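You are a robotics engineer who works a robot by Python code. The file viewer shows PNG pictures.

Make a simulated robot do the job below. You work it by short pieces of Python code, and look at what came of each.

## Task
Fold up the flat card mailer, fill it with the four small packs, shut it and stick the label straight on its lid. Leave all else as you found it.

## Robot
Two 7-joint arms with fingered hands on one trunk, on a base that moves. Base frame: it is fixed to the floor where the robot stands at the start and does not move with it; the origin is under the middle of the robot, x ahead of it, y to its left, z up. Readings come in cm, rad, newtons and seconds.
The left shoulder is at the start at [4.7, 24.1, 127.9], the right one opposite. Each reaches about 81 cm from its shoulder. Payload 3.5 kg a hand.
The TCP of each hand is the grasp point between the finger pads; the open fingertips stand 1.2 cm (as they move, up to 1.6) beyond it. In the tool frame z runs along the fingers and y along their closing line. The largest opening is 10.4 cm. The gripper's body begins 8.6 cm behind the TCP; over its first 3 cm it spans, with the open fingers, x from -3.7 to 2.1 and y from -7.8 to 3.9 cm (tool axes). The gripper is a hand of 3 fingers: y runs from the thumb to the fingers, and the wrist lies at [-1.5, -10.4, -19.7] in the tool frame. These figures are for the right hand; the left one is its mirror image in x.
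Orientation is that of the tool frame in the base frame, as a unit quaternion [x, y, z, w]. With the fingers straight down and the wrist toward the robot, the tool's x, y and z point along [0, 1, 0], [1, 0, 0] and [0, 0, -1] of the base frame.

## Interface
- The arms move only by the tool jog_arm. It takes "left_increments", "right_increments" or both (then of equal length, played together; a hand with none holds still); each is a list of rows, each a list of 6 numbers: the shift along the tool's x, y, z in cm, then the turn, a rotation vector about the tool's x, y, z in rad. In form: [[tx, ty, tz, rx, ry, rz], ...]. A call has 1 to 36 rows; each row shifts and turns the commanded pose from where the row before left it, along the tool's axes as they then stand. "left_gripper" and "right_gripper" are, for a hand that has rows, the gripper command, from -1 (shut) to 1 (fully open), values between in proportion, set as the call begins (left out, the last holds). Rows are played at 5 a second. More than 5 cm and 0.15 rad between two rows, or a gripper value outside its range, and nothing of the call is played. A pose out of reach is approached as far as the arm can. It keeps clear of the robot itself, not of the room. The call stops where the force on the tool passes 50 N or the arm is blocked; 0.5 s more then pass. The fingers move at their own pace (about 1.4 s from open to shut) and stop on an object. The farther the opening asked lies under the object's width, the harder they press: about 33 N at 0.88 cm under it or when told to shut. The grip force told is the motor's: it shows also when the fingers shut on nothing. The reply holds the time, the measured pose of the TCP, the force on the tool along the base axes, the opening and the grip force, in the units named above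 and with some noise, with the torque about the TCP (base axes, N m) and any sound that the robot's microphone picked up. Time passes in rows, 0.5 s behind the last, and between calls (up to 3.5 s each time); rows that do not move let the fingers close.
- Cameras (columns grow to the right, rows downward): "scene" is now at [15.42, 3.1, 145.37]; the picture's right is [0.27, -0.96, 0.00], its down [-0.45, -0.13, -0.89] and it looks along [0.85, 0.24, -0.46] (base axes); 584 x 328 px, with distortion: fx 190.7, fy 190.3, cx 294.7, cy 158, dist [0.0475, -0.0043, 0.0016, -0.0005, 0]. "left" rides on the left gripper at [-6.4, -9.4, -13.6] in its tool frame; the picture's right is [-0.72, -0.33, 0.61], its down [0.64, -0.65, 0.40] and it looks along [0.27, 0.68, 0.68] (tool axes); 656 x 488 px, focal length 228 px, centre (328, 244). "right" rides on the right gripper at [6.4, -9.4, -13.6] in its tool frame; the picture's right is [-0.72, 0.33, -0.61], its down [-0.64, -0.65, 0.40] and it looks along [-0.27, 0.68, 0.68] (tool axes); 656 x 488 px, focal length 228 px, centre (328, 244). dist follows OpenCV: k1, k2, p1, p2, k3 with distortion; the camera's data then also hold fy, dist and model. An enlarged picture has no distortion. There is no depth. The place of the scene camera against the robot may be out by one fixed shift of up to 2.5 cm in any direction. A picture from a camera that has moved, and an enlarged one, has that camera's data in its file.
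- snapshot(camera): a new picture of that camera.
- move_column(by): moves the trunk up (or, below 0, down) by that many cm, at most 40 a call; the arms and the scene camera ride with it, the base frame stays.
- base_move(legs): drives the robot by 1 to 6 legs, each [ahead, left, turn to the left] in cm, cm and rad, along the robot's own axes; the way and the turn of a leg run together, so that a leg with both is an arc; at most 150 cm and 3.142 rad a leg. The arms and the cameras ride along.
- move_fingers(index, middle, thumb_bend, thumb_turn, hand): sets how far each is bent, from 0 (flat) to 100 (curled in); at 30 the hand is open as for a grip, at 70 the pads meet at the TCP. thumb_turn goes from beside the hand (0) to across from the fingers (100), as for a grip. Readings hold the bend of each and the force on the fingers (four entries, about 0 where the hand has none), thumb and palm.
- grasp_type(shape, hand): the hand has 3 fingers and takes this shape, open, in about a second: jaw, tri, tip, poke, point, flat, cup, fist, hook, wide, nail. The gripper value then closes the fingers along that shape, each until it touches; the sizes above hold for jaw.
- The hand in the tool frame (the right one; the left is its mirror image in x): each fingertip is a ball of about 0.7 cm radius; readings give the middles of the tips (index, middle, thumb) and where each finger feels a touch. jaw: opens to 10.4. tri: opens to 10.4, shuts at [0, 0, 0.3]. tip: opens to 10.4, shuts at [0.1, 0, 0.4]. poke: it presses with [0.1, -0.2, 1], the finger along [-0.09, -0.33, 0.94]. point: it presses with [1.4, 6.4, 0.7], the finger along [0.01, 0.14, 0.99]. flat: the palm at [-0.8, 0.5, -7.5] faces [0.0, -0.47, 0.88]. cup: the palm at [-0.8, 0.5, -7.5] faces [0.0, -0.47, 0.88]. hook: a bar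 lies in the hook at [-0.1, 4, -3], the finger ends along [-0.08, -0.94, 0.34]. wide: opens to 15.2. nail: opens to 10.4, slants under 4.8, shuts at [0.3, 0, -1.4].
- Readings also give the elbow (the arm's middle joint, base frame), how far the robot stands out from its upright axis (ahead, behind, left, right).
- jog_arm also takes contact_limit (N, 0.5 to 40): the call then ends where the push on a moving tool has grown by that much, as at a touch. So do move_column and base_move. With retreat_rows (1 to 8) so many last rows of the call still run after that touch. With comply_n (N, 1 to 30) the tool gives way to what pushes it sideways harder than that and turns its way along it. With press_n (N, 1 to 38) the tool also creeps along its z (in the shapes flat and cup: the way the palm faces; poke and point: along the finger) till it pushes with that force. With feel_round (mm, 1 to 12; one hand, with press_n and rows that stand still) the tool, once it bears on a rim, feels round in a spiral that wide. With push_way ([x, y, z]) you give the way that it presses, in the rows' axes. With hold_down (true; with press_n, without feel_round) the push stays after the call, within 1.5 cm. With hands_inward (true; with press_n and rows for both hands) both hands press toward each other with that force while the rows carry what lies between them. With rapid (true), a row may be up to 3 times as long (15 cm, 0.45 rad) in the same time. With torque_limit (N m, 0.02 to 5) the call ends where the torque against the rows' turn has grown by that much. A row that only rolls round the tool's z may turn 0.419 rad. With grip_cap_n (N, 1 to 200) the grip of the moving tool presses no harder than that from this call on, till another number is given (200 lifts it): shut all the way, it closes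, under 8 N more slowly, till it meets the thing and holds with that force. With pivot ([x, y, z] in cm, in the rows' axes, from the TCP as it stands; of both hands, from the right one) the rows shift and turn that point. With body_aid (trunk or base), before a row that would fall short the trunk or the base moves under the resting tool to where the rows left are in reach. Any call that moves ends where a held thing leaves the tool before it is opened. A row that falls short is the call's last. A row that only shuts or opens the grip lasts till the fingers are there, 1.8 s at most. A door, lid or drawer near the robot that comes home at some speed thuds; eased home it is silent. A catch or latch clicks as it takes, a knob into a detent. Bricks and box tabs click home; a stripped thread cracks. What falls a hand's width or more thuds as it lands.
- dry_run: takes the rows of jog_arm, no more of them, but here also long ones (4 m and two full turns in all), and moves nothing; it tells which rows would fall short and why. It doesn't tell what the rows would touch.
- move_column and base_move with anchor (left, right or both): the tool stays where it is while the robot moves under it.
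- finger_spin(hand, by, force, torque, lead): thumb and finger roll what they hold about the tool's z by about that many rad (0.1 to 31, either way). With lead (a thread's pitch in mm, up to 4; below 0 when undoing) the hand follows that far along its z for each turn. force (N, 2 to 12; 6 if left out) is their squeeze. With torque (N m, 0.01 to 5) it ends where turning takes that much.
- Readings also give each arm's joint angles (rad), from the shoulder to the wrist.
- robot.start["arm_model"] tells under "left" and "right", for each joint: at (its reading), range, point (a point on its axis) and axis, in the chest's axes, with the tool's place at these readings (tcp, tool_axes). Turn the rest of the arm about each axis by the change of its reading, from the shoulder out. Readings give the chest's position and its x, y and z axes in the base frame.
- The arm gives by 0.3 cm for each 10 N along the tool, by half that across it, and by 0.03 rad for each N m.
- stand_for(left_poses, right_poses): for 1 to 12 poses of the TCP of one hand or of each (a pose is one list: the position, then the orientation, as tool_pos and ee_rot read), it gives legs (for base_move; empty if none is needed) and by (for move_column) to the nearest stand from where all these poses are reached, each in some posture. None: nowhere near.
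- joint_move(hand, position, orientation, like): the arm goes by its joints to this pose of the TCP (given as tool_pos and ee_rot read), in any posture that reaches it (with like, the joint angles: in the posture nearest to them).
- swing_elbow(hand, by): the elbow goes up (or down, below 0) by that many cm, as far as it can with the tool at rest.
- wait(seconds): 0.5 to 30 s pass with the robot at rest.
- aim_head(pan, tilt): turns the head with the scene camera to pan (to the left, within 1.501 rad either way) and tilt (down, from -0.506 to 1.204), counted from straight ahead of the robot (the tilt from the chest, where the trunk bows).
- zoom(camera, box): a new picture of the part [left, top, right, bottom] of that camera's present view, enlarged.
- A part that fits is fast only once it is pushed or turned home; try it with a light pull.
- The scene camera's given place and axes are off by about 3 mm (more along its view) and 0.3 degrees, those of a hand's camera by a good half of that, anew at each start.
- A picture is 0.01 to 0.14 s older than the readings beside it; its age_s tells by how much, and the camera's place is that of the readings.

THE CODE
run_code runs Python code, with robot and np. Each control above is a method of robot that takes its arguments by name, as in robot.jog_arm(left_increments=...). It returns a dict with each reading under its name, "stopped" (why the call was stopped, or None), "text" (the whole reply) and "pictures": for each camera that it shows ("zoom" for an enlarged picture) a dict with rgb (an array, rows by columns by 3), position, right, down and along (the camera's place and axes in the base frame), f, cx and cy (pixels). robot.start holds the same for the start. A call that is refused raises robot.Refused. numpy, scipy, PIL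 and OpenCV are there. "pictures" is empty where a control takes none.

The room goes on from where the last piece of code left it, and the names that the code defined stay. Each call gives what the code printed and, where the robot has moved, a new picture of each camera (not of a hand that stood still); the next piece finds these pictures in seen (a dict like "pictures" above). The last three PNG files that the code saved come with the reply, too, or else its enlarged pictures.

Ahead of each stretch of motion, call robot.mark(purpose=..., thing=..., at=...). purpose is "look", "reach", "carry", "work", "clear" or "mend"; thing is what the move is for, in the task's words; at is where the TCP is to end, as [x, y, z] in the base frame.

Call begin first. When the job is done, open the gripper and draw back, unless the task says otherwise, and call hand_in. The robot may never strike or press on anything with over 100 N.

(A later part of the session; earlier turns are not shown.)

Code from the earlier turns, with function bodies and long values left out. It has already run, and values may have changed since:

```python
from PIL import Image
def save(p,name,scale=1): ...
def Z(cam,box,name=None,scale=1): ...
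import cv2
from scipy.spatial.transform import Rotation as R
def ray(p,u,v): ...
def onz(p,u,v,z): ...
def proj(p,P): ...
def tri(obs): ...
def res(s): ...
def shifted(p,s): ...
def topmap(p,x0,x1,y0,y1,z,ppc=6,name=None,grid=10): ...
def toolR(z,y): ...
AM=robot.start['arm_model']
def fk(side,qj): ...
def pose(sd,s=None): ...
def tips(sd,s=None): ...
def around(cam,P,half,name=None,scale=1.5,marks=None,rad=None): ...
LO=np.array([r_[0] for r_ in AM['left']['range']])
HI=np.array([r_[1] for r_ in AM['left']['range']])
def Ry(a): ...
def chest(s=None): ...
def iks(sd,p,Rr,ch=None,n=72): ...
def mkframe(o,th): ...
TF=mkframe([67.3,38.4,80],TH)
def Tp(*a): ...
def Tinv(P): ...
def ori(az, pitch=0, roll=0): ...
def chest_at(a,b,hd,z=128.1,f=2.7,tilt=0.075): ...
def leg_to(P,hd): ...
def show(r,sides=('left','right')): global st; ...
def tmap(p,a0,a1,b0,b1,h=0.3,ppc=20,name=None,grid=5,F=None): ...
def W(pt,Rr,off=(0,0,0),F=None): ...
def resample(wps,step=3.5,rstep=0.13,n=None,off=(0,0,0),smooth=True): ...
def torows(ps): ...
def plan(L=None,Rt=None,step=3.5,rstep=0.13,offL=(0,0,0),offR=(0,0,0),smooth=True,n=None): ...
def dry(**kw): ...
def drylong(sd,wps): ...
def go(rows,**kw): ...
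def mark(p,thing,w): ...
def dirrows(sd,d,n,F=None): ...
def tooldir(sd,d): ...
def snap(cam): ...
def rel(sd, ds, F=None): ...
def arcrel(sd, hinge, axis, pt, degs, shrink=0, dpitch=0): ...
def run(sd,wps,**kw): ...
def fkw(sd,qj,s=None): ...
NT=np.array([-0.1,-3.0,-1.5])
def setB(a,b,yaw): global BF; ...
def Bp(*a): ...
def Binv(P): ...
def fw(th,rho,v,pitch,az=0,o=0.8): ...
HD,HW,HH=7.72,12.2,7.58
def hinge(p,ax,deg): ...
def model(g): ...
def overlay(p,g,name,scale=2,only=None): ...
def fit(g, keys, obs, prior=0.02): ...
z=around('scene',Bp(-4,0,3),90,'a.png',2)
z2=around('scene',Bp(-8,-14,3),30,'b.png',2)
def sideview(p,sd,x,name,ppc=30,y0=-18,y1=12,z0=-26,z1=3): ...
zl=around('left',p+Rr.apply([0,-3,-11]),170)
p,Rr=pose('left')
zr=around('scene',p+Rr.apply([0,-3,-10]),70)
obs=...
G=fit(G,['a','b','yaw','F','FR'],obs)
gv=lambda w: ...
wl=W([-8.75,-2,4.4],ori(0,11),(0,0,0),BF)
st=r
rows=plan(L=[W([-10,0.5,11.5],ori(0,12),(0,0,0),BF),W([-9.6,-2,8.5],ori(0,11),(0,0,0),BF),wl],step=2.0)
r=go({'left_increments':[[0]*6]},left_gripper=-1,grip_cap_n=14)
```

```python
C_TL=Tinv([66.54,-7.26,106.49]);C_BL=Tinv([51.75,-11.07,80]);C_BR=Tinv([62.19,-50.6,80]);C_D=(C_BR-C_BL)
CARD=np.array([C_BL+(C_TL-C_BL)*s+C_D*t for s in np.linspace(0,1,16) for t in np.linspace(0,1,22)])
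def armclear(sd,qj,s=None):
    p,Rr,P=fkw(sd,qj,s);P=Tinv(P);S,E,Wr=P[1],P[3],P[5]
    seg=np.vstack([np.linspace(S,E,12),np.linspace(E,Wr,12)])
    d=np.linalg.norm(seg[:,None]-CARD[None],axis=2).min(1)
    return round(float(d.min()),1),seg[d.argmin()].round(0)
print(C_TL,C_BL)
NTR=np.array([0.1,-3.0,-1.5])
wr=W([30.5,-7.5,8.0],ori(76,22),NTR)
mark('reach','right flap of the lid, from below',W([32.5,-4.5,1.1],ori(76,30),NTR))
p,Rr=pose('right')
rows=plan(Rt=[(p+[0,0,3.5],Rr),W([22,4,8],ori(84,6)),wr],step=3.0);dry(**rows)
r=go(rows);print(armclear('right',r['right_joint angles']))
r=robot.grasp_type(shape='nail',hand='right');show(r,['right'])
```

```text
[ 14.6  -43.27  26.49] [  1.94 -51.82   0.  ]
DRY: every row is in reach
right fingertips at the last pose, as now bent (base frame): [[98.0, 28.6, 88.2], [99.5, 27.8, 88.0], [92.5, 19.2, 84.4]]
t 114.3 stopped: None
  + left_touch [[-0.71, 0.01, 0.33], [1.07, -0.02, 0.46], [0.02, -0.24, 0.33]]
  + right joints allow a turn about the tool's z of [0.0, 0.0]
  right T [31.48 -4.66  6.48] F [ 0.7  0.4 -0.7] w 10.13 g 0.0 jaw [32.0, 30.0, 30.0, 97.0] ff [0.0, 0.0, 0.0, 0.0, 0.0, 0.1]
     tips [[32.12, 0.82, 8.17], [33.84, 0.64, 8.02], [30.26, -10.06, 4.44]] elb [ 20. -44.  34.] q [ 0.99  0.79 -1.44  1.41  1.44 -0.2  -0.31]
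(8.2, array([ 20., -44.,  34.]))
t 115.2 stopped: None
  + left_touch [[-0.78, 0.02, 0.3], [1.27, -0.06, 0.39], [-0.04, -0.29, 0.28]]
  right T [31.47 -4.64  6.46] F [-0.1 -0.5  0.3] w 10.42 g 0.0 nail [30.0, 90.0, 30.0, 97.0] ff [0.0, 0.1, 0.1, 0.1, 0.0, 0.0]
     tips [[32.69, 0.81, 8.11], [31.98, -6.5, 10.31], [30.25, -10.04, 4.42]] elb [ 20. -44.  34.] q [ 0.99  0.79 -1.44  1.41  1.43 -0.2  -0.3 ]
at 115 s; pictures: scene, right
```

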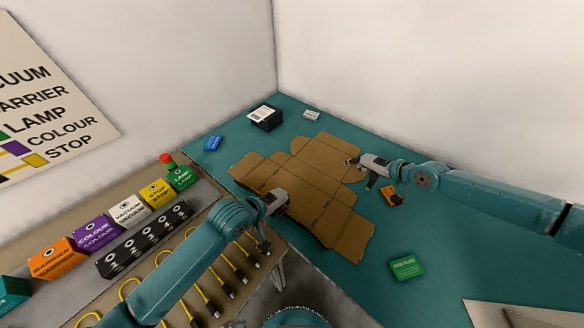

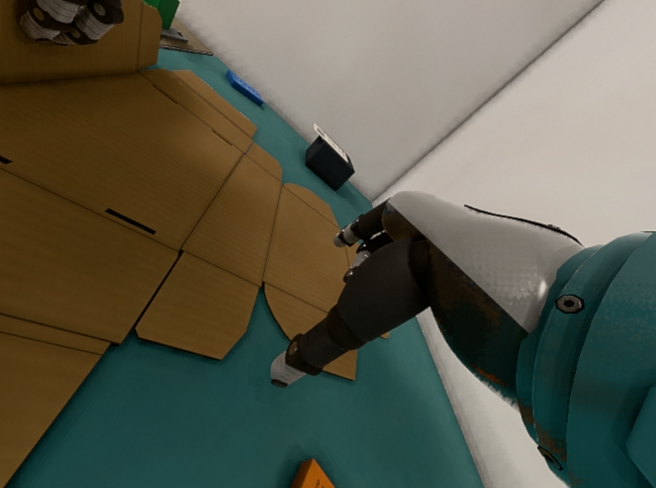

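```python
def options(sd,w,ch=None,k=3):
    o,d=iks(sd,*w,ch);seenE=set();out=[]
    cp,cR=ch or chest()
    for qq,E,m in o:
        key=tuple(np.round(E,1))
        if key in seenE: continue
        seenE.add(key)
        s={'chest position':cp,'chest axes':cR.T}
        out.append((Tinv(E).round(0).tolist(),armclear(sd,qq,s)[0],round(float(m),2),np.round(qq,2).tolist()))
    return d,out[::k]
NB=(Tp(10.5,10.5,0),TF[1]*R.from_euler('z',2,degrees=True))
w1=W([22.5,-15.8,1.1],ori(76,30),NTR,NB)
for w in (pose('right'),w1):
    d,o=options('right',w);print(d)
    for x in o: print(x)
for hd in (45,50):
    d,o=options('right',w1,chest_at(-24,-21.5,hd));print(hd,d)
    for x in o: print(x[:3])
```

```text
47.93269957528446
([5.0, -35.0, 20.0], 12.3, 0.51, [0.39, 0.11, 0.06, 1.41, 0.84, -1.08, -0.95])
([8.0, -38.0, 21.0], 8.0, 0.67, [0.4, 0.27, -0.15, 1.41, 0.97, -0.94, -0.82])
([10.0, -41.0, 23.0], 4.1, 0.83, [0.44, 0.43, -0.37, 1.41, 1.08, -0.79, -0.7])
([13.0, -43.0, 25.0], 1.0, 0.98, [0.53, 0.57, -0.62, 1.41, 1.19, -0.63, -0.59])
([16.0, -44.0, 28.0], 1.9, 1.09, [0.67, 0.69, -0.91, 1.41, 1.29, -0.46, -0.48])
([18.0, -45.0, 32.0], 5.9, 1.1, [0.86, 0.77, -1.24, 1.41, 1.38, -0.29, -0.37])
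([21.0, -44.0, 35.0], 10.1, 0.96, [1.09, 0.79, -1.61, 1.41, 1.45, -0.12, -0.24])
([22.0, -42.0, 39.0], 14.0, 0.17, [1.31, 0.76, -1.97, 1.41, -1.42, -0.06, 2.83])
([23.0, -39.0, 42.0], 17.1, 0.27, [1.5, 0.67, -2.29, 1.41, 1.73, 0.23, -0.12])
([14.0, -17.0, 45.0], 25.9, 0.01, [1.62, -0.28, 2.55, 1.41, -0.71, -1.2, -2.51])
([11.0, -15.0, 42.0], 26.0, 0.0, [1.5, -0.4, 2.31, 1.41, -0.56, -1.3, -2.36])
([2.0, -24.0, 22.0], 20.9, 0.11, [0.53, -0.3, 0.62, 1.41, 0.45, -1.36, -1.34])
([2.0, -28.0, 21.0], 18.4, 0.25, [0.45, -0.15, 0.4, 1.41, 0.61, -1.27, -1.19])
([4.0, -32.0, 20.0], 15.0, 0.4, [0.4, 0.0, 0.19, 1.41, 0.75, -1.16, -1.04])
55.07569109126239
([9.0, -33.0, 22.0], 12.4, 0.52, [0.54, 0.12, 0.02, 0.87, 1.34, -0.82, -1.52])
([10.0, -35.0, 23.0], 10.0, 0.63, [0.55, 0.23, -0.22, 0.87, 1.56, -0.71, -1.5])
([12.0, -36.0, 24.0], 7.8, 0.73, [0.59, 0.33, -0.47, 0.87, 1.82, -0.59, -1.52])
([14.0, -37.0, 25.0], 6.1, 0.74, [0.65, 0.41, -0.74, 0.87, 2.13, -0.49, -1.61])
([15.0, -38.0, 27.0], 5.4, 0.34, [0.74, 0.48, -1.02, 0.87, 2.52, -0.41, -1.79])
([17.0, -38.0, 29.0], 6.3, 0.83, [0.85, 0.52, -1.31, 0.87, -0.12, 0.36, 1.07])
([18.0, -37.0, 31.0], 8.3, 0.13, [0.98, 0.54, -1.61, 0.87, -2.73, -0.38, -2.38])
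([19.0, -36.0, 33.0], 10.6, 0.39, [1.1, 0.52, -1.91, 0.87, -2.29, -0.45, -2.61])
([20.0, -34.0, 34.0], 12.8, 0.27, [1.2, 0.47, -2.2, 0.87, -1.94, -0.55, -2.73])
([20.0, -32.0, 36.0], 15.0, 0.09, [1.29, 0.39, -2.47, 0.87, -1.67, -0.66, -2.78])
([14.0, -21.0, 35.0], 22.0, 0.15, [1.27, -0.16, 2.42, 0.87, -0.51, -1.19, -2.44])
([12.0, -20.0, 33.0], 22.2, 0.17, [1.19, -0.23, 2.16, 0.87, -0.31, -1.24, -2.32])
([11.0, -20.0, 31.0], 22.1, 0.13, [1.09, -0.28, 1.9, 0.87, -0.11, -1.26, -2.21])
([9.0, -21.0, 29.0], 21.7, 0.11, [0.98, -0.3, 1.63, 0.87, 0.09, -1.26, -2.09])
([8.0, -22.0, 27.0], 21.1, 0.11, [0.87, -0.29, 1.36, 0.87, 0.29, -1.24, -1.97])
([7.0, -23.0, 26.0], 20.1, 0.15, [0.77, -0.25, 1.09, 0.87, 0.48, -1.2, -1.86])
([7.0, -25.0, 24.0], 18.8, 0.21, [0.68, -0.19, 0.83, 0.87, 0.68, -1.14, -1.75])
([7.0, -27.0, 23.0], 17.2, 0.29, [0.61, -0.11, 0.58, 0.87, 0.87, -1.06, -1.66])
([7.0, -30.0, 22.0], 15.4, 0.39, [0.57, -0.02, 0.34, 0.87, 1.07, -0.96, -1.59])
([8.0, -32.0, 22.0], 13.1, 0.49, [0.54, 0.09, 0.1, 0.87, 1.27, -0.86, -1.53])
45 52.000019184030435
([9.0, -34.0, 20.0], 11.3, 0.67)
([11.0, -37.0, 21.0], 8.1, 0.8)
([13.0, -39.0, 23.0], 5.6, 0.93)
([16.0, -40.0, 25.0], 4.1, 0.65)
([18.0, -40.0, 28.0], 5.2, 0.08)
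([21.0, -39.0, 30.0], 7.9, 0.09)
([22.0, -38.0, 33.0], 11.0, 0.16)
([24.0, -36.0, 35.0], 14.0, 0.0)
([24.0, -33.0, 37.0], 16.7, 0.24)
([17.0, -16.0, 36.0], 25.0, 0.05)
([14.0, -15.0, 34.0], 25.2, 0.27)
([12.0, -15.0, 32.0], 25.1, 0.2)
([9.0, -15.0, 29.0], 24.7, 0.15)
([8.0, -17.0, 27.0], 23.9, 0.14)
([6.0, -19.0, 24.0], 22.9, 0.16)
([6.0, -22.0, 22.0], 21.5, 0.22)
([5.0, -25.0, 21.0], 19.6, 0.3)
([6.0, -28.0, 20.0], 17.4, 0.41)
([7.0, -31.0, 20.0], 14.5, 0.53)
50 50.73521623347337
([9.0, -35.0, 20.0], 10.6, 0.72)
([12.0, -37.0, 21.0], 7.3, 0.87)
([14.0, -39.0, 23.0], 4.9, 0.96)
([17.0, -40.0, 26.0], 4.0, 0.55)
([20.0, -40.0, 28.0], 6.1, 1.19)
([22.0, -39.0, 31.0], 9.3, 0.28)
([24.0, -37.0, 34.0], 12.7, 0.93)
([25.0, -35.0, 36.0], 15.7, 0.52)
([26.0, -32.0, 38.0], 18.5, 0.17)
([17.0, -14.0, 36.0], 26.1, 0.08)
([14.0, -13.0, 34.0], 26.2, 0.31)
([12.0, -13.0, 31.0], 26.0, 0.23)
([9.0, -14.0, 28.0], 25.5, 0.19)
([7.0, -15.0, 26.0], 24.8, 0.17)
([6.0, -18.0, 23.0], 23.6, 0.2)
([5.0, -21.0, 21.0], 22.0, 0.25)
([5.0, -25.0, 20.0], 20.0, 0.34)
([6.0, -28.0, 19.0], 17.4, 0.45)
([7.0, -32.0, 19.0], 14.2, 0.58)
at 115 s; pictures: none, as the robot has not moved
```

```python
def track(sd,q,poses,wt=None,s=None,bias=0.0,qpref=None):
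    q=np.array(q,float);out=[];cp,cR=chest(s);wt=np.ones(7) if wt is None else np.array(wt,float)
    for p,Rr in poses:
        pl=cR.T@(p-cp);Rl=cR.T@Rr.as_matrix()
        for it in range(12):
            pp,Rm,P,A=fk(sd,q);e=np.r_[(pl-pp)/30,R.from_matrix(Rl@Rm.T).as_rotvec()]
            J=np.vstack([np.cross(A,pp-P).T/30,A.T]);Wi=np.diag(1/wt)
            Jp=Wi@J.T@np.linalg.inv(J@Wi@J.T+1e-4*np.eye(6))
            dq=Jp@e
            if it==0 and bias: dq+=(np.eye(7)-Jp@J)@(bias*((LO+HI)/2-q if qpref is None else qpref-q))
            q=np.clip(q+dq,LO,HI)
            if it and np.abs(e).max()<1e-4: break
        out.append(q.copy())
    return np.array(out)
def test(sd,qa,qb,mids=(),n=20):
    a=fkw(sd,np.array(qa))[:2];b=fkw(sd,np.array(qb))[:2]
    ps=resample([a]+list(mids)+[b],n=n)[1:]
    print(np.array(qb))
    for kw in (dict(),dict(bias=0.03),dict(wt=[3,3,3,2,1,1,1])): print('   ',track(sd,qa,ps,**kw)[-1],kw)
test('right',[1.02,0.19,-1.46,1.06,1.02,-0.6,-0.01],[0.99,0.79,-1.44,1.41,1.44,-0.2,-0.31],[W([22,4,8],ori(84,6))],12)
test('left',[-0.36,0.83,0.49,2.17,0.86,-1.23,0.17],[-0.08,0.62,-0.4,1.87,0.81,-0.34,-0.35],[],13)
test('left',[0.18,0.43,-0.42,1.78,0.56,-0.91,-0.18],[-0.26,0.38,-0.59,2.02,0.39,-0.46,-0.32],[],8)
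test('right',[1.39,0.17,-1.77,1.76,-2.52,1.47,-1.4],[1.4,0.13,-2.15,1.08,-1.77,0.29,-2.8],[],13)
test('left',[0.15,0.64,-0.66,1.63,0.62,0.08,-0.06],[0.23,0.46,-0.44,2.07,0.47,-1.11,0.07],[],6)
ps_=snap('scene');E=Tp(18,-24,39);u=proj(ps_,E)[0]
for rad in (5,6,7):
    pts_=E+rad*R.random(500,random_state=1).apply([1,0,0]);uv=proj(ps_,pts_);print(rad,uv.min(0),uv.max(0))
```

```text
[ 0.99  0.79 -1.44  1.41  1.44 -0.2  -0.31]
    [ 1.02  0.79 -1.49  1.41  1.45 -0.18 -0.29] {}
    [ 0.83  0.76 -1.18  1.41  1.37 -0.33 -0.39] {'bias': 0.03}
    [ 1.    0.79 -1.46  1.41  1.44 -0.19 -0.3 ] {'wt': [3, 3, 3, 2, 1, 1, 1]}
[-0.08  0.62 -0.4   1.87  0.81 -0.34 -0.35]
    [-0.1   0.58 -0.35  1.87  0.87 -0.38 -0.45] {}
    [-0.07  0.65 -0.43  1.87  0.77 -0.32 -0.28] {'bias': 0.03}
    [-0.12  0.54 -0.31  1.87  0.9  -0.41 -0.52] {'wt': [3, 3, 3, 2, 1, 1, 1]}
[-0.26  0.38 -0.59  2.02  0.39 -0.46 -0.32]
    [-0.26  0.38 -0.59  2.02  0.38 -0.46 -0.31] {}
    [-0.23  0.42 -0.64  2.02  0.31 -0.44 -0.19] {'bias': 0.03}
    [-0.25  0.4  -0.61  2.02  0.36 -0.45 -0.27] {'wt': [3, 3, 3, 2, 1, 1, 1]}
[ 1.4   0.13 -2.15  1.08 -1.77  0.29 -2.8 ]
    [ 1.42  0.12 -2.19  1.08 -1.75  0.27 -2.78] {}
    [ 1.45  0.09 -2.26  1.08 -1.71  0.23 -2.76] {'bias': 0.03}
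    [ 1.32  0.17 -1.99  1.08 -1.85  0.38 -2.87] {'wt': [3, 3, 3, 2, 1, 1, 1]}
[ 0.23  0.46 -0.44  2.07  0.47 -1.11  0.07]
    [ 0.24  0.47 -0.45  2.07  0.47 -1.1   0.09] {}
    [ 0.26  0.51 -0.49  2.07  0.47 -1.08  0.13] {'bias': 0.03}
    [ 0.24  0.48 -0.46  2.07  0.47 -1.1   0.09] {'wt': [3, 3, 3, 2, 1, 1, 1]}
5 [446.96 131.53] [554.95 201.81]
6 [438.96 124.35] [570.24 209.34]
7 [431.29 117.02] [586.75 217.37]
at 115 s; pictures: none, as the robot has not moved
```

```python
def chain(pts,n=4):
    out=[]
    for a,b in zip(pts[:-1],pts[1:]): out+=list(np.linspace(a,b,n,endpoint=False))
    return np.array(out+[pts[-1]],float)
def hand(sd,shape='jaw',w=10.4):
    H={}
    H['palm']=np.vstack([chain([[x,-4.6,-13,1.8],[x,-1,-10.7,1.9],[x,2.0,-8.5,1.6]]) for x in(-1.0,0.6)])
    H['wrist']=np.array([[-1.5,-6.3,-14.6,3.3],[-1.5,-10.4,-19.7,4.6]]);H['cam']=chain([[6.9,-10.2,-14.4,2.2],[5,-9,-14.6,1.0],[1.5,-7,-15,1.0]],2)
    f=1-w/10.4;mix=lambda a,b:np.array(a)*(1-f)+np.array(b)*f
    if shape=='jaw':
        H['thumb']=chain(mix([[.3,-3.2,-9.3,1.5],[.2,-3.8,-7.6,1.7],[0,-4.7,-5.6,1.15],[0,-6,-2.3,.85],[0,-5.95,.2,.7]],[[.3,-3.2,-9.3,1.5],[.2,-3.1,-7.4,1.7],[0,-2.9,-5.3,1.15],[0,-1.7,-2.1,.85],[0,-.8,.3,.7]]))
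        H['index']=chain(mix([[.9,2.8,-7.3,1],[.7,4.8,-3.3,.8],[.6,5.5,-1.1,.7],[.6,5.85,.28,.7]],[[.9,2.8,-7.3,1],[.7,2.3,-3,.8],[.6,1.2,-1,.7],[.6,.7,.35,.7]]))
        H['middle']=chain(mix([[-1.3,3.3,-8,1],[-1.2,5.6,-3.8,.8],[-1.1,5.9,-1.2,.7],[-1.1,5.9,.42,.7]],[[-1.3,3.3,-8,1],[-1.2,3,-3.3,.8],[-1.1,1.4,-1.1,.7],[-1.1,.7,.4,.7]]))
    elif shape=='nail':
        H['thumb']=chain([[.3,-3.2,-9.3,1.5],[.2,-3.8,-7.6,1.7],[0,-4.5,-5.9,1.15],[0,-5.1,-2.65,.9],[.1,-3,-1.5,.7]])
        H['index']=chain([[.9,2.8,-7.3,1],[.4,5.6,-4.2,.8],[.1,4.4,-2.3,.7],[0,2.92,-1.38,.7]])
        H['middle']=chain([[-1.3,3.3,-8,1],[-1.1,2.5,-3.6,.8],[-1,.1,-3.15,.7],[-.9,-.37,-4.6,.7]])
    if sd=='left': H={k:v*[-1,1,1,1] for k,v in H.items()}
    return H
def place(H,w): return {k:np.c_[Tinv(w[0]+w[1].apply(v[:,:3])),v[:,3]] for k,v in H.items()}
def polydist(P,S):
    c=P.mean(0);n=np.linalg.svd(P-c)[2][2];h=(S-c)@n;Q=S-np.outer(h,n)
    A=P;B=np.roll(P,-1,0);E=B-A
    side=np.cross(E[None],Q[:,None]-A[None])@n;inside=(side>=-1e-9).all(1)|(side<=1e-9).all(1)
    t=np.clip(((S[:,None]-A[None])*E[None]).sum(2)/(E*E).sum(1),0,1);de=np.linalg.norm(S[:,None]-(A[None]+t[...,None]*E[None]),axis=2).min(1)
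    return np.where(inside,np.abs(h),de)
def gaps(Hp,g,lim=0.6,other=None,skip=()):
    out=[];m=model(g) if g else {}
    for k,S in Hp.items():
        d=(S[:,2]-S[:,3]).min()
        if d<lim: out.append((k,'table',round(float(d),1)))
        for n,P in m.items():
            if n in skip: continue
            d=(polydist(P,S[:,:3])-S[:,3]-0.08).min()
            if d<lim: out.append((k,n,round(float(d),1)))
        for k2,S2 in (other or {}).items():
            d=(np.linalg.norm(S[:,None,:3]-S2[None,:,:3],axis=2)-S[:,None,3]-S2[None,:,3]).min()
            if d<lim+1: out.append((k,'other '+k2,round(float(d),1)))
    return out
def predict(sd,wps,q=None,start=None,off=(0,0,0),verbose=True):
    q=np.array(st[sd+'_joint angles']) if q is None else q
    ps=resample([start or fkw(sd,q)[:2]]+list(wps),2.5,0.1,off=off)[1:];Q=track(sd,q,ps)
    cl=[armclear(sd,x) for x in Q];i=int(np.argmin([c[0] for c in cl]));mg=np.minimum(Q-LO,HI-Q);j=np.unravel_index(mg.argmin(),mg.shape)
    ez=min(Tinv(fkw(sd,x)[2][3])[2] for x in Q)
    if verbose: print(sd,'n',len(ps),'card',cl[i],'@',i,'margin',round(mg.min(),2),'j',j[1]+1,'@',j[0],'maxstep',np.abs(np.diff(np.vstack([q,Q]),axis=0)).max().round(2),'elbow zmin',round(ez),'end',Q[-1],Tinv(fkw(sd,Q[-1])[2][3]).round(0))
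    return Q[-1]
def lidpose(th,phi,az,pitch,rho=14.8,v=-15.8,F=None,o=0.8):
    t=np.radians(th)
    return W([HD+rho*np.cos(t)+o*np.sin(t),v,0.12+rho*np.sin(t)-o*np.cos(t)],R.from_euler('y',-phi,degrees=True)*ori(az,pitch),NTR,F or BF)
ARC=[(7,0,76,30),(20,5,76,38),(35,14,78,44),(55,28,82,48),(75,43,87,50),(95,60,92,50),(113,76,97,50),(130,91,101,50)]
GN=dict(a=10.5,b=10.5,yaw=2,F=77,FR=-9,FL=-9)
HL=place(hand('left','jaw',5.5),W([-6.2,-2,1.25],ori(0,-4),(0,0,0),NB))
print(gaps(HL,{**GN,'B':130},1.5))
for a in ARC: print(a,gaps(place(hand('right','nail'),lidpose(*a,F=NB)),{**GN,'B':a[0]},1.0,HL))
o,d=iks('right',*pose('right'))
q0=np.array(st['right_joint angles'])
for ez in (34,37,39,41):
    c=[x for x in o if abs(Tinv(x[1])[2]-ez)<1.2 and Tinv(x[1])[0]>17 and abs(x[0][6])<1.6]
    qa=c[0][0];print(ez,qa)
    qb=predict('right',[W([22.5,-20,1.3],ori(76,30),NTR,NB),lidpose(*ARC[0],F=NB)],qa)
    predict('right',[lidpose(*a,F=NB) for a in ARC[1:]],qb)
```

```text
[('palm', 'lid', 0.9), ('wrist', 'tuck', -0.5), ('thumb', 'table', 0.5), ('thumb', 'F', -1.3), ('index', 'table', -0.0), ('index', 'base', -0.2), ('middle', 'table', -0.1), ('middle', 'base', -0.3), ('middle', 'lid', 0.9)]
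(7, 0, 76, 30) [('thumb', 'table', 0.2), ('thumb', 'DR', -0.7)]
(20, 5, 76, 38) [('thumb', 'DR', -0.5)]
(35, 14, 78, 44) [('thumb', 'DR', -0.3)]
(55, 28, 82, 48) [('thumb', 'DR', -0.1), ('middle', 'DR', 0.9)]
(75, 43, 87, 50) [('thumb', 'DR', 0.0), ('middle', 'DR', 0.7)]
(95, 60, 92, 50) [('thumb', 'DR', 0.0), ('middle', 'DR', 0.6)]
(113, 76, 97, 50) [('thumb', 'DR', 0.0), ('middle', 'DR', 0.6)]
(130, 91, 101, 50) [('thumb', 'DR', 0.0), ('middle', 'DR', 0.5)]
34 [ 0.93  0.78 -1.36  1.41  1.41 -0.24 -0.33]
right n 5 card (0.4, array([ 15., -43.,  27.])) @ 1 margin 0.68 j 5 @ 2 maxstep 0.7 elbow zmin 25 end [ 0.66  0.42 -0.76  0.87  2.16 -0.48 -1.62] [ 14. -38.  25.]
right n 19 card (3.5, array([ 10., -42.,  21.])) @ 5 margin 0.49 j 4 @ 17 maxstep 0.23 elbow zmin 21 end [-0.07  0.52 -0.72  2.01  0.94 -0.2  -2.27] [ -0. -51.  21.]
37 [ 1.17  0.79 -1.73  1.41  1.43 -0.06 -0.15]
right n 5 card (11.2, array([ 18., -38.,  36.])) @ 2 margin 0.44 j 3 @ 3 maxstep 0.41 elbow zmin 34 end [ 1.17  0.48 -2.12  0.87  1.11  0.52  0.44] [ 20. -35.  34.]
right n 19 card (1.1, array([ 14., -43.,  27.])) @ 17 margin 0.15 j 7 @ 18 maxstep 0.26 elbow zmin 28 end [ 0.67  0.77 -1.65  2.01  1.94  0.5  -2.85] [ 15. -47.  28.]
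39 [ 1.24  0.78 -1.85  1.41  0.42 -0.01  0.92]
right n 5 card (6.3, array([ 18., -41.,  31.])) @ 2 margin 0.83 j 4 @ 4 maxstep 0.15 elbow zmin 30 end [ 0.96  0.54 -1.57  0.87  0.34  0.37  0.8 ] [ 18. -37.  30.]
right n 19 card (0.6, array([ 15., -45.,  27.])) @ 6 margin 0.49 j 4 @ 17 maxstep 0.15 elbow zmin 23 end [ 0.12  0.66 -0.98  2.01 -0.41 -0.12 -0.78] [  5. -51.  23.]
41 [ 1.38  0.74 -2.08  1.41  1.69  0.11 -0.22]
right n 5 card (8.7, array([ 20., -40.,  33.])) @ 2 margin 0.73 j 3 @ 0 maxstep 0.93 elbow zmin 32 end [ 1.07  0.52 -1.83  0.87  0.74  0.43  0.58] [ 19. -36.  32.]
right n 19 card (0.4, array([ 15., -43.,  26.])) @ 11 margin 0.49 j 4 @ 17 maxstep 0.17 elbow zmin 22 end [ 0.05  0.62 -0.89  2.01  0.18 -0.11 -1.42] [  3. -51.  22.]
at 115 s; pictures: none, as the robot has not moved
```

```python
import time
FT=np.array([-0.25,5.88,0.35])
def fastclear(qj,cp,cR):
    p,Rm,P,A=fk('right',qj);P=Tinv(cp+P@cR.T);seg=np.vstack([np.linspace(P[1],P[3],6),np.linspace(P[3],P[5],8)])
    return np.linalg.norm(seg[:,None]-CARD[None],axis=2).min()
def fk(side,qj,_c={}):
    if side not in _c:
        m=AM[side];a=np.array(m['axis']);_c[side]=(np.array(m['point']),a/np.linalg.norm(a,axis=1)[:,None],np.array(m['at']),np.array(m['tcp']),np.array(m['tool_axes']).T)
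    pt,ax,at,tcp,tx=_c[side];Rs=R.from_rotvec(ax*(np.array(qj)-at)[:,None]).as_matrix();Rm=np.eye(3);t=np.zeros(3);P=np.zeros((7,3));A=np.zeros((7,3))
    for i in range(7):
        P[i]=Rm@pt[i]+t;A[i]=Rm@ax[i];t=Rm@(pt[i]-Rs[i]@pt[i])+t;Rm=Rm@Rs[i]
    return Rm@tcp+t,Rm@tx,P,A
def segs(F):
    arc=[lidpose(*a,F=F) for a in ARC]
    T_=lambda u,v,z,az=90,pi=0:W([u,v,z],ori(az,pi),FT,F)
    return {'arc':arc,'back':arc[-2:3:-1],'ears':[T_(10,-22,10),T_(10,-17,3),T_(4.2,-15.6,3),T_(2.5,-12,3),T_(4.3,-7,3),T_(-2,-21,4),T_(-10.5,-21,3),T_(-10.5,-17,3),T_(-4.2,-15.6,3),T_(-2.5,-12,3),T_(-4.6,-7,3)],
     'side':[T_(0,-25,7,70,15),T_(2,-29,2,60,28),T_(2,-26,2,60,28),T_(2,-22,9,70,22),T_(1,-13,14,85,10),T_(0,-7,11),T_(0,-6.5,7),W([0,-11.9,2.5],ori(90,0),(0,0,0),F)]}
SG=segs(NB)
def evalstand(stand,SG=SG):
    cp,cR=chest_at(*stand);s={'chest position':cp,'chest axes':cR.T};o,d=iks('right',*SG['arc'][0],(cp,cR),n=18);res=[]
    for qq,E,m in o:
        if m<0.25 or abs(qq[4])>2 or abs(qq[6])>2 or fastclear(qq,cp,cR)<8: continue
        q=qq;last=SG['arc'][0];line=[]
        for k,wps in SG.items():
            ps=resample([last]+wps,5,0.2)[1:];Q=track('right',q,ps,s=s);q=Q[-1];last=wps[-1]
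            line.append((round(min(fastclear(x,cp,cR) for x in Q),1),round(np.minimum(Q-LO,HI-Q).min(),2)))
        res.append((min(l[0] for l in line),round(qq[2],2),np.array(line).tolist()))
    return round(d,1),sorted(res,reverse=True)[:2]
t0=time.time()
for stand in [(-24,-21.5,35,128),(-24,-21.5,20,128),(-24,-21.5,50,128),(-28,-21.5,50,128),(-24,-18,35,128),(-24,-18,50,128),(-28,-18,50,128),(-24,-21.5,65,128),(-28,-18,35,120),(-24,-21.5,35,120),(-24,-21.5,50,136),(-21,-19,45,138)]:
    print(stand,evalstand(stand))
print(time.time()-t0)
```

```text
(-24, -21.5, 35, 128) (np.float64(54.8), [(np.float64(9.0), np.float64(0.66), [[19.6, 0.0], [17.3, 0.19], [9.1, 0.15], [9.0, 0.18]]), (np.float64(8.4), np.float64(0.34), [[16.5, 0.0], [16.7, 0.21], [8.4, 0.19], [9.0, 0.18]])])
(-24, -21.5, 20, 128) (np.float64(59.8), [])
(-24, -21.5, 50, 128) (np.float64(50.7), [(np.float64(7.3), np.float64(-1.92), [[7.3, 0.24], [8.0, 0.35], [9.4, 0.0], [7.5, 0.0]]), (np.float64(5.3), np.float64(1.04), [[19.9, 0.0], [15.0, 0.15], [5.3, 0.1], [7.4, 0.03]])])
(-28, -21.5, 50, 128) (np.float64(53.5), [(np.float64(8.2), np.float64(1.34), [[19.0, 0.0], [17.5, 0.16], [8.2, 0.14], [9.0, 0.12]]), (np.float64(8.2), np.float64(1.02), [[20.2, 0.0], [17.5, 0.16], [8.2, 0.14], [9.0, 0.12]])])
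(-24, -18, 35, 128) (np.float64(53.7), [(np.float64(8.9), np.float64(0.67), [[20.4, 0.0], [17.8, 0.17], [8.9, 0.16], [9.0, 0.13]]), (np.float64(7.8), np.float64(0.35), [[18.0, 0.0], [16.8, 0.19], [7.8, 0.16], [9.0, 0.13]])])
(-24, -18, 50, 128) (np.float64(49.8), [(np.float64(8.1), np.float64(0.49), [[17.2, 0.07], [17.7, 0.12], [8.1, 0.03], [9.0, 0.0]]), (np.float64(6.0), np.float64(-1.94), [[8.4, 0.3], [9.0, 0.31], [9.8, 0.0], [6.0, 0.0]])])
(-28, -18, 50, 128) (np.float64(52.7), [(np.float64(8.4), np.float64(1.35), [[18.5, 0.0], [18.2, 0.12], [8.4, 0.12], [9.0, 0.1]]), (np.float64(8.4), np.float64(1.04), [[20.1, 0.0], [18.2, 0.12], [8.4, 0.12], [9.0, 0.1]])])
(-24, -21.5, 65, 128) (np.float64(47.8), [(np.float64(7.9), np.float64(-1.97), [[15.0, 0.27], [15.0, 0.27], [11.8, 0.0], [7.9, 0.0]]), (np.float64(4.6), np.float64(0.89), [[19.1, 0.0], [14.8, 0.07], [4.6, 0.05], [7.0, 0.0]])])
(-28, -18, 35, 120) (np.float64(52.1), [(np.float64(9.0), np.float64(0.66), [[20.5, 0.0], [20.5, 0.01], [11.6, 0.0], [9.0, 0.02]]), (np.float64(9.0), np.float64(0.36), [[19.6, 0.23], [19.8, 0.25], [10.2, 0.0], [9.0, 0.02]])])
(-24, -21.5, 35, 120) (np.float64(50.1), [(np.float64(9.0), np.float64(0.34), [[17.4, 0.22], [18.9, 0.2], [10.2, 0.0], [9.0, 0.0]]), (np.float64(5.5), np.float64(-2.28), [[6.9, 0.22], [6.7, 0.23], [5.7, 0.0], [5.5, 0.0]])])
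(-24, -21.5, 50, 136) (np.float64(56.4), [(np.float64(9.0), np.float64(0.69), [[17.5, 0.0], [17.3, 0.04], [9.1, 0.0], [9.0, 0.1]]), (np.float64(7.6), np.float64(0.37), [[14.4, 0.11], [15.6, 0.16], [7.6, 0.03], [9.0, 0.17]])])
(-21, -19, 45, 138) (np.float64(56.7), [(np.float64(9.0), np.float64(0.69), [[18.1, 0.0], [17.4, 0.04], [9.5, 0.0], [9.0, 0.07]]), (np.float64(8.5), np.float64(0.36), [[15.1, 0.08], [16.2, 0.13], [8.5, 0.01], [9.0, 0.08]])])
21.013002157211304
at 115 s; pictures: none, as the robot has not moved
```

```python
def detail(sd,qa,wps,first=None):
    q=qa;last=first or fkw(sd,qa)[:2]
    for w in wps:
        Q=track(sd,q,resample([last,w],2.5,0.1)[1:]);q=Q[-1];last=w
        print('  ',q,'m',np.minimum(Q-LO,HI-Q).min().round(2),'card',min(armclear(sd,x)[0] for x in Q),'elb',Tinv(fkw(sd,q)[2][3]).round(0))
    return q
ARC2=[(7,0,78,26),(20,3,78,32),(35,10,80,38),(55,22,84,42),(75,37,88,42),(95,53,92,42),(113,68,96,42),(130,82,100,42)]
for A_ in (ARC,ARC2):
  o,d=iks('right',*lidpose(*A_[0],F=NB))
  for q3 in (-0.1,0.3):
    qa=min([x for x in o if abs(x[0][4])<2],key=lambda x:abs(x[0][2]-q3))[0];print(qa)
    qb=detail('right',qa,[lidpose(*a,F=NB) for a in A_[1:]])
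for a in ARC2: print(a,gaps(place(hand('right','nail'),lidpose(*a,F=NB)),{**GN,'B':a[0]},1.0,HL))
```

```text
[ 0.54  0.16 -0.06  0.87  1.41 -0.78 -1.5 ]
   [ 0.43  0.15  0.    1.07  1.51 -0.8  -1.63] m 0.55 card 11.3 elb [  7. -35.  21.]
   [ 0.32  0.13  0.04  1.26  1.6  -0.83 -1.79] m 0.53 card 11.4 elb [  4. -36.  19.]
   [ 0.2   0.12  0.03  1.5   1.62 -0.88 -1.97] m 0.52 card 11.7 elb [  1. -38.  18.]
   [ 0.07  0.12 -0.02  1.72  1.58 -0.9  -2.13] m 0.52 card 11.9 elb [ -2. -40.  18.]
   [-0.07  0.12 -0.1   1.91  1.45 -0.86 -2.33] m 0.52 card 12.5 elb [ -6. -43.  18.]
   [-0.2   0.12 -0.2   2.01  1.3  -0.79 -2.56] m 0.44 card 14.2 elb [ -9. -44.  18.]
   [-0.31  0.11 -0.3   2.01  1.2  -0.66 -2.86] m 0.14 card 16.5 elb [-12. -46.  19.]
[ 0.57 -0.02  0.34  0.87  1.07 -0.96 -1.59]
   [ 0.47 -0.06  0.38  1.07  1.19 -1.02 -1.69] m 0.34 card 15.9 elb [  4. -30.  21.]
   [ 0.37 -0.1   0.38  1.26  1.29 -1.08 -1.83] m 0.3 card 16.6 elb [  2. -31.  20.]
   [ 0.25 -0.14  0.34  1.5   1.35 -1.16 -2.  ] m 0.26 card 17.0 elb [ -2. -32.  19.]
   [ 0.11 -0.17  0.26  1.72  1.34 -1.21 -2.17] m 0.23 card 17.3 elb [ -6. -33.  18.]
   [-0.06 -0.2   0.16  1.91  1.27 -1.2  -2.42] m 0.2 card 17.6 elb [-11. -35.  18.]
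   [-0.23 -0.21  0.05  2.01  1.18 -1.13 -2.71] m 0.19 card 18.8 elb [-15. -37.  19.]
   [-0.37 -0.16 -0.1   2.01  1.14 -0.93 -3.  ] m 0.0 card 20.6 elb [-18. -41.  20.]
[ 0.58  0.15 -0.07  0.86  1.3  -0.83 -1.43]
   [ 0.47  0.16 -0.03  1.08  1.34 -0.83 -1.43] m 0.56 card 11.1 elb [  8. -35.  21.]
   [ 0.36  0.16 -0.    1.29  1.41 -0.85 -1.53] m 0.56 card 11.0 elb [  5. -36.  20.]
   [ 0.23  0.16 -0.02  1.56  1.43 -0.85 -1.65] m 0.56 card 10.9 elb [  2. -39.  19.]
   [ 0.08  0.16 -0.08  1.81  1.32 -0.81 -1.76] m 0.56 card 11.2 elb [ -1. -41.  18.]
   [-0.07  0.16 -0.18  1.99  1.19 -0.74 -1.96] m 0.52 card 12.3 elb [ -5. -43.  18.]
   [-0.2   0.17 -0.29  2.07  1.07 -0.62 -2.2 ] m 0.45 card 14.3 elb [ -9. -45.  18.]
   [-0.29  0.18 -0.42  2.04  0.97 -0.45 -2.45] m 0.45 card 16.5 elb [-11. -47.  19.]
[ 0.6  -0.02  0.33  0.86  0.96 -0.99 -1.53]
   [ 0.5  -0.05  0.36  1.08  1.03 -1.05 -1.54] m 0.35 card 15.9 elb [  5. -30.  21.]
   [ 0.4  -0.09  0.36  1.29  1.12 -1.11 -1.63] m 0.31 card 16.8 elb [  2. -30.  20.]
   [ 0.27 -0.14  0.31  1.55  1.17 -1.17 -1.76] m 0.26 card 17.2 elb [ -2. -31.  19.]
   [ 0.11 -0.18  0.22  1.81  1.13 -1.16 -1.91] m 0.22 card 17.6 elb [ -6. -33.  18.]
   [-0.08 -0.22  0.1   1.99  1.08 -1.11 -2.17] m 0.18 card 18.5 elb [-12. -35.  18.]
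   [-0.26 -0.23 -0.02  2.06  1.05 -0.99 -2.49] m 0.18 card 20.0 elb [-16. -37.  19.]
   [-0.4  -0.21 -0.13  2.04  1.05 -0.83 -2.84] m 0.16 card 21.9 elb [-19. -40.  20.]
(7, 0, 78, 26) [('thumb', 'table', 0.3), ('thumb', 'DR', -0.7), ('index', 'lid', 0.7), ('index', 'DR', 1.0)]
(20, 3, 78, 32) [('thumb', 'DR', -0.6), ('index', 'lid', 1.0), ('middle', 'DR', 0.9)]
(35, 10, 80, 38) [('thumb', 'DR', -0.5), ('middle', 'DR', 0.8)]
(55, 22, 84, 42) [('thumb', 'DR', -0.3), ('middle', 'DR', 0.5)]
(75, 37, 88, 42) [('thumb', 'DR', -0.2), ('middle', 'DR', 0.3)]
(95, 53, 92, 42) [('thumb', 'DR', -0.1), ('middle', 'DR', 0.2)]
(113, 68, 96, 42) [('thumb', 'DR', -0.1), ('middle', 'DR', 0.1)]
(130, 82, 100, 42) [('thumb', 'DR', 0.0), ('middle', 'DR', -0.0)]
at 115 s; pictures: none, as the robot has not moved
```

```python
wm=W([24,5,10],ori(80,18))
qa=predict('right',[wm]);d,o=options('right',wm,k=2);print(d)
for x in o: print(x)
```

```text
right n 6 card (7.2, array([ 19., -41.,  32.])) @ 3 margin 0.96 j 2 @ 5 maxstep 0.23 elbow zmin 31 end [ 0.93  0.56 -1.26  1.52  0.8  -0.49  0.23] [ 18. -38.  31.]
46.12234260365397
([2.0, -29.0, 20.0], 19.1, 0.28, [0.41, -0.12, -0.07, 1.52, 0.54, -1.12, -0.77])
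([4.0, -31.0, 20.0], 16.3, 0.4, [0.42, -0.0, -0.2, 1.52, 0.61, -1.05, -0.65])
([6.0, -33.0, 21.0], 13.5, 0.51, [0.45, 0.11, -0.33, 1.52, 0.67, -0.98, -0.54])
([8.0, -35.0, 22.0], 10.8, 0.62, [0.5, 0.22, -0.47, 1.52, 0.73, -0.9, -0.42])
([11.0, -36.0, 23.0], 8.4, 0.72, [0.56, 0.31, -0.61, 1.52, 0.77, -0.82, -0.3])
([13.0, -37.0, 25.0], 6.4, 0.8, [0.64, 0.4, -0.77, 1.52, 0.8, -0.73, -0.17])
([15.0, -38.0, 27.0], 5.3, 0.88, [0.74, 0.48, -0.95, 1.52, 0.82, -0.64, -0.04])
([17.0, -38.0, 29.0], 6.3, 0.94, [0.85, 0.54, -1.13, 1.52, 0.82, -0.55, 0.12])
([19.0, -38.0, 32.0], 8.6, 0.98, [0.98, 0.58, -1.33, 1.52, 0.78, -0.46, 0.3])
([21.0, -38.0, 34.0], 11.3, 0.99, [1.12, 0.59, -1.54, 1.52, 0.69, -0.37, 0.53])
([22.0, -37.0, 37.0], 14.0, 0.82, [1.25, 0.58, -1.75, 1.52, 0.52, -0.3, 0.84])
([22.0, -35.0, 40.0], 16.7, 0.62, [1.39, 0.55, -1.95, 1.52, 0.24, -0.25, 1.26])
([23.0, -33.0, 42.0], 19.2, 0.43, [1.5, 0.5, -2.14, 1.52, -0.13, -0.25, 1.76])
([23.0, -31.0, 45.0], 21.5, 0.25, [1.61, 0.43, -2.31, 1.52, -0.45, -0.28, 2.22])
([22.0, -29.0, 47.0], 23.4, 0.09, [1.69, 0.34, -2.48, 1.52, -0.65, -0.35, 2.56])
([-2.0, -24.0, 22.0], 23.5, 0.05, [0.42, -0.35, 0.2, 1.52, 0.39, -1.23, -1.01])
([-0.0, -26.0, 21.0], 21.5, 0.17, [0.41, -0.23, 0.06, 1.52, 0.47, -1.18, -0.89])
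at 115 s; pictures: none, as the robot has not moved
```

```python
for pt,az,pi in [([24,11,11],85,15),([27,10,11],85,15),([30,8,11],82,15),([30,8,14],82,15),([33,5,12],80,15),([35,2,12],78,18),([27,12,12],85,15)]:
    wm=W(pt,ori(az,pi));d,o=options('right',wm,k=1)
    print(pt,round(d,1),min(x[1] for x in o if x[0][0]>5));predict('right',[wm])
```

```text
[24, 11, 11] 50.6 12.4
right n 8 card (8.6, array([ 20., -43.,  34.])) @ 0 margin 0.77 j 2 @ 7 maxstep 0.14 elbow zmin 33 end [ 1.13  0.37 -1.41  1.24  1.13 -0.48 -0.01] [ 19. -31.  34.]
[27, 10, 11] 51.8 12.5
right n 7 card (8.8, array([ 20., -43.,  34.])) @ 0 margin 0.79 j 2 @ 6 maxstep 0.08 elbow zmin 34 end [ 1.17  0.39 -1.44  1.15  1.36 -0.44 -0.22] [ 20. -31.  35.]
[30, 8, 11] 52.1 11.6
right n 6 card (8.9, array([ 20., -42.,  34.])) @ 0 margin 0.84 j 2 @ 5 maxstep 0.07 elbow zmin 34 end [ 1.17  0.43 -1.43  1.13  1.41 -0.43 -0.26] [ 20. -33.  35.]
[30, 8, 14] 51.0 11.5
right n 6 card (9.1, array([ 20., -43.,  34.])) @ 0 margin 0.87 j 2 @ 5 maxstep 0.1 elbow zmin 34 end [ 1.21  0.47 -1.42  1.21  1.36 -0.49 -0.16] [ 21. -33.  36.]
[33, 5, 12] 51.7 10.0
right n 5 card (9.1, array([ 20., -43.,  34.])) @ 0 margin 0.92 j 2 @ 4 maxstep 0.07 elbow zmin 34 end [ 1.18  0.52 -1.42  1.16  1.49 -0.44 -0.32] [ 21. -35.  36.]
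[35, 2, 12] 51.1 7.3
right n 4 card (9.2, array([ 20., -43.,  34.])) @ 0 margin 1.02 j 2 @ 3 maxstep 0.06 elbow zmin 34 end [ 1.14  0.62 -1.4   1.2   1.58 -0.38 -0.41] [ 21. -38.  36.]
[27, 12, 12] 52.8 14.6
right n 8 card (8.8, array([ 20., -43.,  34.])) @ 0 margin 0.72 j 2 @ 7 maxstep 0.09 elbow zmin 34 end [ 1.19  0.32 -1.43  1.08  1.39 -0.46 -0.25] [ 19. -29.  35.]
at 115 s; pictures: none, as the robot has not moved
```

```python
wm=W([32,6,11.5],ori(81,16))
mark('mend','lower the right elbow clear of the instruction card',wm)
r=go(plan(Rt=[wm],step=2.8),right_gripper=-0.15);print(r['right_fingertips'])
d,o=options('right',pose('right'),k=3)
for x in o[:14]: print(x)
```

```text
t 116.7 stopped: None
  + left_touch [[-0.69, 0.02, 0.29], [1.2, 0.05, 0.41], [0.03, -0.34, 0.34]]
  + right joints allow a turn about the tool's z of [0.0, 0.0]
  right T [32.12  5.93 11.62] F [ 0.5 -0.7 -0.2] w 4.09 g 0.0 nail [67.0, 94.0, 41.0, 100.0] ff [0.0, 0.1, 0.0, 0.1, 0.1, 0.0]
     tips [[32.23, 7.99, 13.77], [32.66, 4.1, 16.12], [31.51, 2.87, 12.21]] elb [ 20. -34.  35.] q [ 1.16  0.49 -1.4   1.15  1.46 -0.43 -0.33]
[[0.21, 2.57, -1.51], [-0.85, -0.42, -4.79], [0.12, -2.84, -1.42]]
([9.0, -26.0, 25.0], 17.3, 0.35, [0.7, -0.05, -0.01, 1.15, 0.63, -1.12, -0.87])
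([11.0, -29.0, 25.0], 14.5, 0.49, [0.71, 0.09, -0.23, 1.15, 0.78, -1.02, -0.74])
([13.0, -31.0, 26.0], 11.9, 0.62, [0.76, 0.21, -0.46, 1.15, 0.93, -0.91, -0.62])
([16.0, -33.0, 28.0], 10.4, 0.73, [0.84, 0.33, -0.71, 1.15, 1.08, -0.78, -0.52])
([18.0, -34.0, 31.0], 10.5, 0.82, [0.95, 0.42, -0.97, 1.15, 1.23, -0.65, -0.42])
([20.0, -34.0, 34.0], 12.2, 0.88, [1.08, 0.48, -1.25, 1.15, 1.38, -0.5, -0.35])
([21.0, -34.0, 37.0], 14.9, 0.91, [1.24, 0.5, -1.55, 1.15, 1.57, -0.36, -0.32])
([22.0, -33.0, 40.0], 17.7, 0.72, [1.39, 0.49, -1.85, 1.15, 1.85, -0.21, -0.39])
([22.0, -31.0, 43.0], 20.4, 0.15, [1.53, 0.43, -2.13, 1.15, 2.71, -0.09, -1.04])
([22.0, -29.0, 46.0], 22.8, 0.17, [1.65, 0.34, -2.4, 1.15, -2.1, -0.15, -2.3])
([11.0, -14.0, 47.0], 28.9, 0.01, [1.7, -0.38, 2.56, 1.15, -0.9, -0.93, -2.2])
([5.0, -21.0, 27.0], 22.5, 0.09, [0.76, -0.32, 0.45, 1.15, 0.3, -1.25, -1.15])
([7.0, -23.0, 25.0], 20.1, 0.21, [0.71, -0.19, 0.21, 1.15, 0.47, -1.19, -1.01])
at 117 s; pictures: scene, right
```

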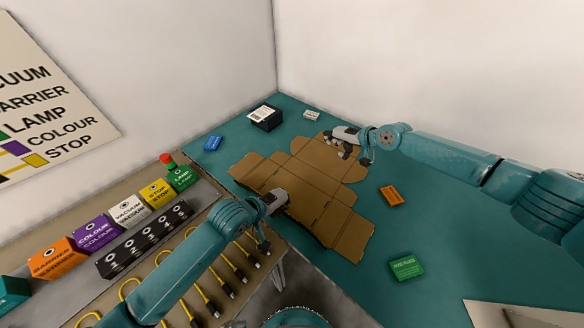

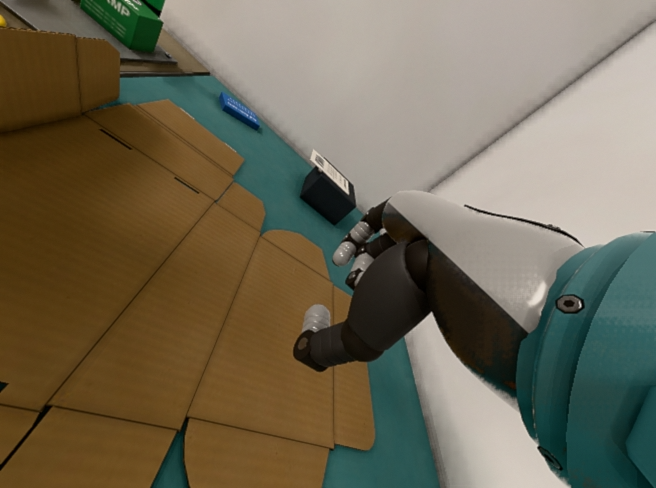

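```python
r=robot.swing_elbow(hand='right',by=-12);show(r,['right'])
NTR=np.array([0.12,-2.84,-1.42])
ww=[W([22.5,-17,9.5],ori(78,24),NTR,NB),W([22.5,-19.9,4.5],ori(78,28),NTR,NB),W([22.5,-19.9,1.25],ori(78,28),NTR,NB)]
qb=predict('right',ww+[lidpose(7,0,78,28,F=NB,v=-16.4)]);qc=detail('right',qb,[lidpose(*a,F=NB) for a in ARC2[1:]])
```

```text
t 118.5 stopped: None
  + left_touch [[-0.61, -0.03, 0.34], [1.35, -0.01, 0.46], [0.02, -0.28, 0.21]]
  + right hand out of reach, approached as far as the arm can row 1
  right T [32.03  6.09 11.58] F [-0.  -0.2  0. ] w 4.36 g 0.0 nail [62.0, 93.0, 40.0, 100.0] ff [0.0, 0.1, 0.1, 0.1, 0.0, 0.0]
     tips [[32.27, 8.53, 13.74], [32.64, 4.29, 15.99], [31.33, 2.83, 12.16]] elb [ 12. -30.  26.] q [ 0.73  0.15 -0.35  1.15  0.87 -0.95 -0.68]
right n 9 card (6.7, array([ 10., -39.,  22.])) @ 4 margin 0.6 j 2 @ 8 maxstep 0.16 elbow zmin 22 end [ 0.56  0.2  -0.13  0.87  1.43 -0.8  -1.47] [ 10. -34.  23.]
   [ 0.47  0.21 -0.12  1.08  1.42 -0.78 -1.42] m 0.61 card 9.8 elb [  8. -36.  22.]
   [ 0.36  0.22 -0.08  1.29  1.49 -0.79 -1.52] m 0.62 card 9.4 elb [  6. -38.  20.]
   [ 0.23  0.23 -0.09  1.55  1.49 -0.79 -1.65] m 0.62 card 9.3 elb [  3. -40.  19.]
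   [ 0.09  0.24 -0.15  1.81  1.37 -0.73 -1.74] m 0.64 card 9.4 elb [  0. -43.  19.]
   [-0.05  0.25 -0.24  1.99  1.21 -0.65 -1.91] m 0.52 card 10.5 elb [ -4. -45.  18.]
   [-0.18  0.25 -0.35  2.07  1.06 -0.55 -2.13] m 0.45 card 12.7 elb [ -7. -47.  19.]
   [-0.27  0.25 -0.47  2.04  0.92 -0.39 -2.35] m 0.45 card 15.1 elb [ -9. -48.  19.]
at 118 s; pictures: scene
```

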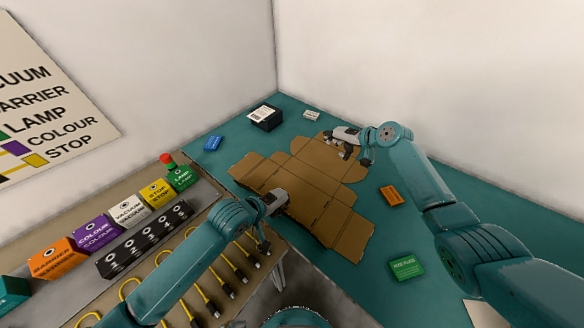

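```python
wj=W([22.5,-19.9,7.5],ori(78,26),NTR,NB)
o,d=iks('right',*wj);qa=np.array(st['right_joint angles'])
def jpath(sd,qa,qb,H,g,n=15):
    cl=[];gp={}
    for t in np.linspace(0,1,n):
        q=qa+(qb-qa)*t;cl.append(armclear(sd,q)[0])
        for a,b,c in gaps(place(H,fkw(sd,q)[:2]),g,2.5): gp[a,b]=min(c,gp.get((a,b),9))
    return min(cl),gp
for q3 in (0.1,0.25,0.4):
    qb=min([x for x in o if abs(x[0][4])<2],key=lambda x:abs(x[0][2]-q3))[0];print(qb,jpath('right',qa,qb,hand('right','nail'),G))
    qc=predict('right',[ww[-1],lidpose(7,0,78,28,F=NB,v=-16.4)],qb);predict('right',[lidpose(*a,F=NB) for a in ARC2[1:]],qc)
```

```text
[ 0.44  0.19  0.08  1.27  1.11 -1.04 -1.16] (10.0, {})
right n 4 card (10.5, array([  8., -35.,  21.])) @ 0 margin 0.51 j 2 @ 3 maxstep 0.16 elbow zmin 21 end [ 0.55  0.1   0.09  0.87  1.23 -0.9  -1.51] [  9. -32.  23.]
right n 17 card (12.8, array([  7., -33.,  22.])) @ 0 margin 0.4 j 7 @ 16 maxstep 0.15 elbow zmin 18 end [-0.34  0.07 -0.32  2.04  1.04 -0.57 -2.6 ] [-14. -45.  19.]
[ 0.46  0.09  0.22  1.27  1.   -1.14 -1.22] (12.4, {})
right n 4 card (12.6, array([  9., -33.,  21.])) @ 0 margin 0.44 j 2 @ 3 maxstep 0.15 elbow zmin 21 end [ 0.56  0.04  0.24  0.87  1.11 -0.97 -1.54] [  8. -31.  23.]
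right n 17 card (14.6, array([  5., -32.,  24.])) @ 0 margin 0.26 j 7 @ 16 maxstep 0.15 elbow zmin 18 end [-0.38 -0.08 -0.21  2.04  1.06 -0.71 -2.74] [-17. -43.  20.]
[ 0.51 -0.05  0.43  1.27  0.83 -1.26 -1.32] (13.1, {})
right n 4 card (15.2, array([  5., -31.,  24.])) @ 1 margin 0.35 j 2 @ 3 maxstep 0.15 elbow zmin 22 end [ 0.6  -0.05  0.46  0.87  0.93 -1.06 -1.6 ] [  7. -29.  23.]
right n 17 card (17.0, array([  3., -30.,  27.])) @ 0 margin 0.06 j 2 @ 14 maxstep 0.15 elbow zmin 19 end [-0.42 -0.33 -0.05  2.04  1.04 -0.95 -2.93] [-21. -37.  21.]
at 118 s; pictures: none, as the robot has not moved
```

```python
def jmove(sd,w,like):
    r=robot.joint_move(hand=sd,position=[float(x) for x in w[0]],orientation=[float(x) for x in w[1].as_quat()],like=[float(x) for x in like]);show(r,[sd]);return r
mark('reach','right flap of the lid, from below',ww[-1])
r=jmove('right',wj,[0.45,0.14,0.15,1.27,1.05,-1.09,-1.19]);print(armclear('right',r['right_joint angles']))
p,Rr=pose('left');Rn=TF[1].inv()*Rr;p0_=Tinv(p)
wl=[W(p0_+[-1.2,0.15,3.2],R.from_euler('x',-1.5,degrees=True)*Rn),W(p0_+[-3.9,0.45,6],R.from_euler('zx',[0.6,-3],degrees=True)*Rn)]
mark('work','tilt the blank by its front wall',wl[-1])
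r=go(plan(L=wl,Rt=[W([22.5,-20.2,1.3],ori(78,28),NTR,NB)],offR=NTR,step=1.1))
z=around('scene',Tp(22,5,2),95,'a.png',2)
z2=around('right',tips('right')[2],130,'b.png',1.6)
```

```text
t 119.8 stopped: None
  + left_touch [[-0.58, -0.02, 0.37], [1.28, -0.04, 0.41], [0.01, -0.22, 0.16]]
  right T [34.23 -5.56  7.39] F [-0.3  0.1 -0.2] w 4.36 g 0.0 nail [62.0, 93.0, 40.0, 100.0] ff [0.0, 0.1, 0.1, 0.1, 0.0, 0.0]
     tips [[34.44, -3.54, 9.95], [34.71, -8.11, 11.44], [33.47, -8.86, 7.38]] elb [  7. -35.  21.] q [ 0.45  0.15  0.13  1.27  1.07 -1.07 -1.18]
(10.9, array([  7., -35.,  21.]))
t 122.3 stopped: None
  + left_touch [[-0.6, 0.09, 0.32], [0.87, -0.03, 0.23], [0.05, -0.33, 0.27]]
  + left joints allow a turn about the tool's z of [4.887, -0.698]
  + right joints allow a turn about the tool's z of [0.873, -0.524]
  left T [ 1.9   8.41 10.3 ] F [-0.4  0.3 -0.8] w 0.01 g 14.1 jaw [70.0, 71.0, 70.0, 100.0] ff [5.4, 7.7, 0.0, 0.0, 13.0, 0.1]
     tips [[2.47, 7.84, 10.01], [2.3, 9.29, 9.98], [1.12, 8.22, 9.86]] elb [-39.  11.  20.] q [ 0.06  0.45 -0.49  2.21  0.34 -1.1   0.15]
  right T [34.56 -5.83  1.51] F [ 0.7 -0.4 -0.7] w 4.36 g 0.1 nail [62.0, 93.0, 40.0, 100.0] ff [0.0, 0.0, 0.0, 0.0, 0.0, 0.1]
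     tips [[34.75, -3.87, 4.12], [34.99, -8.48, 5.49], [33.79, -9.12, 1.41]] elb [  8. -36.  22.] q [ 0.47  0.19  0.05  0.98  1.31 -0.92 -1.46]
at 122 s; pictures: scene, right, left, a.png, b.png
```

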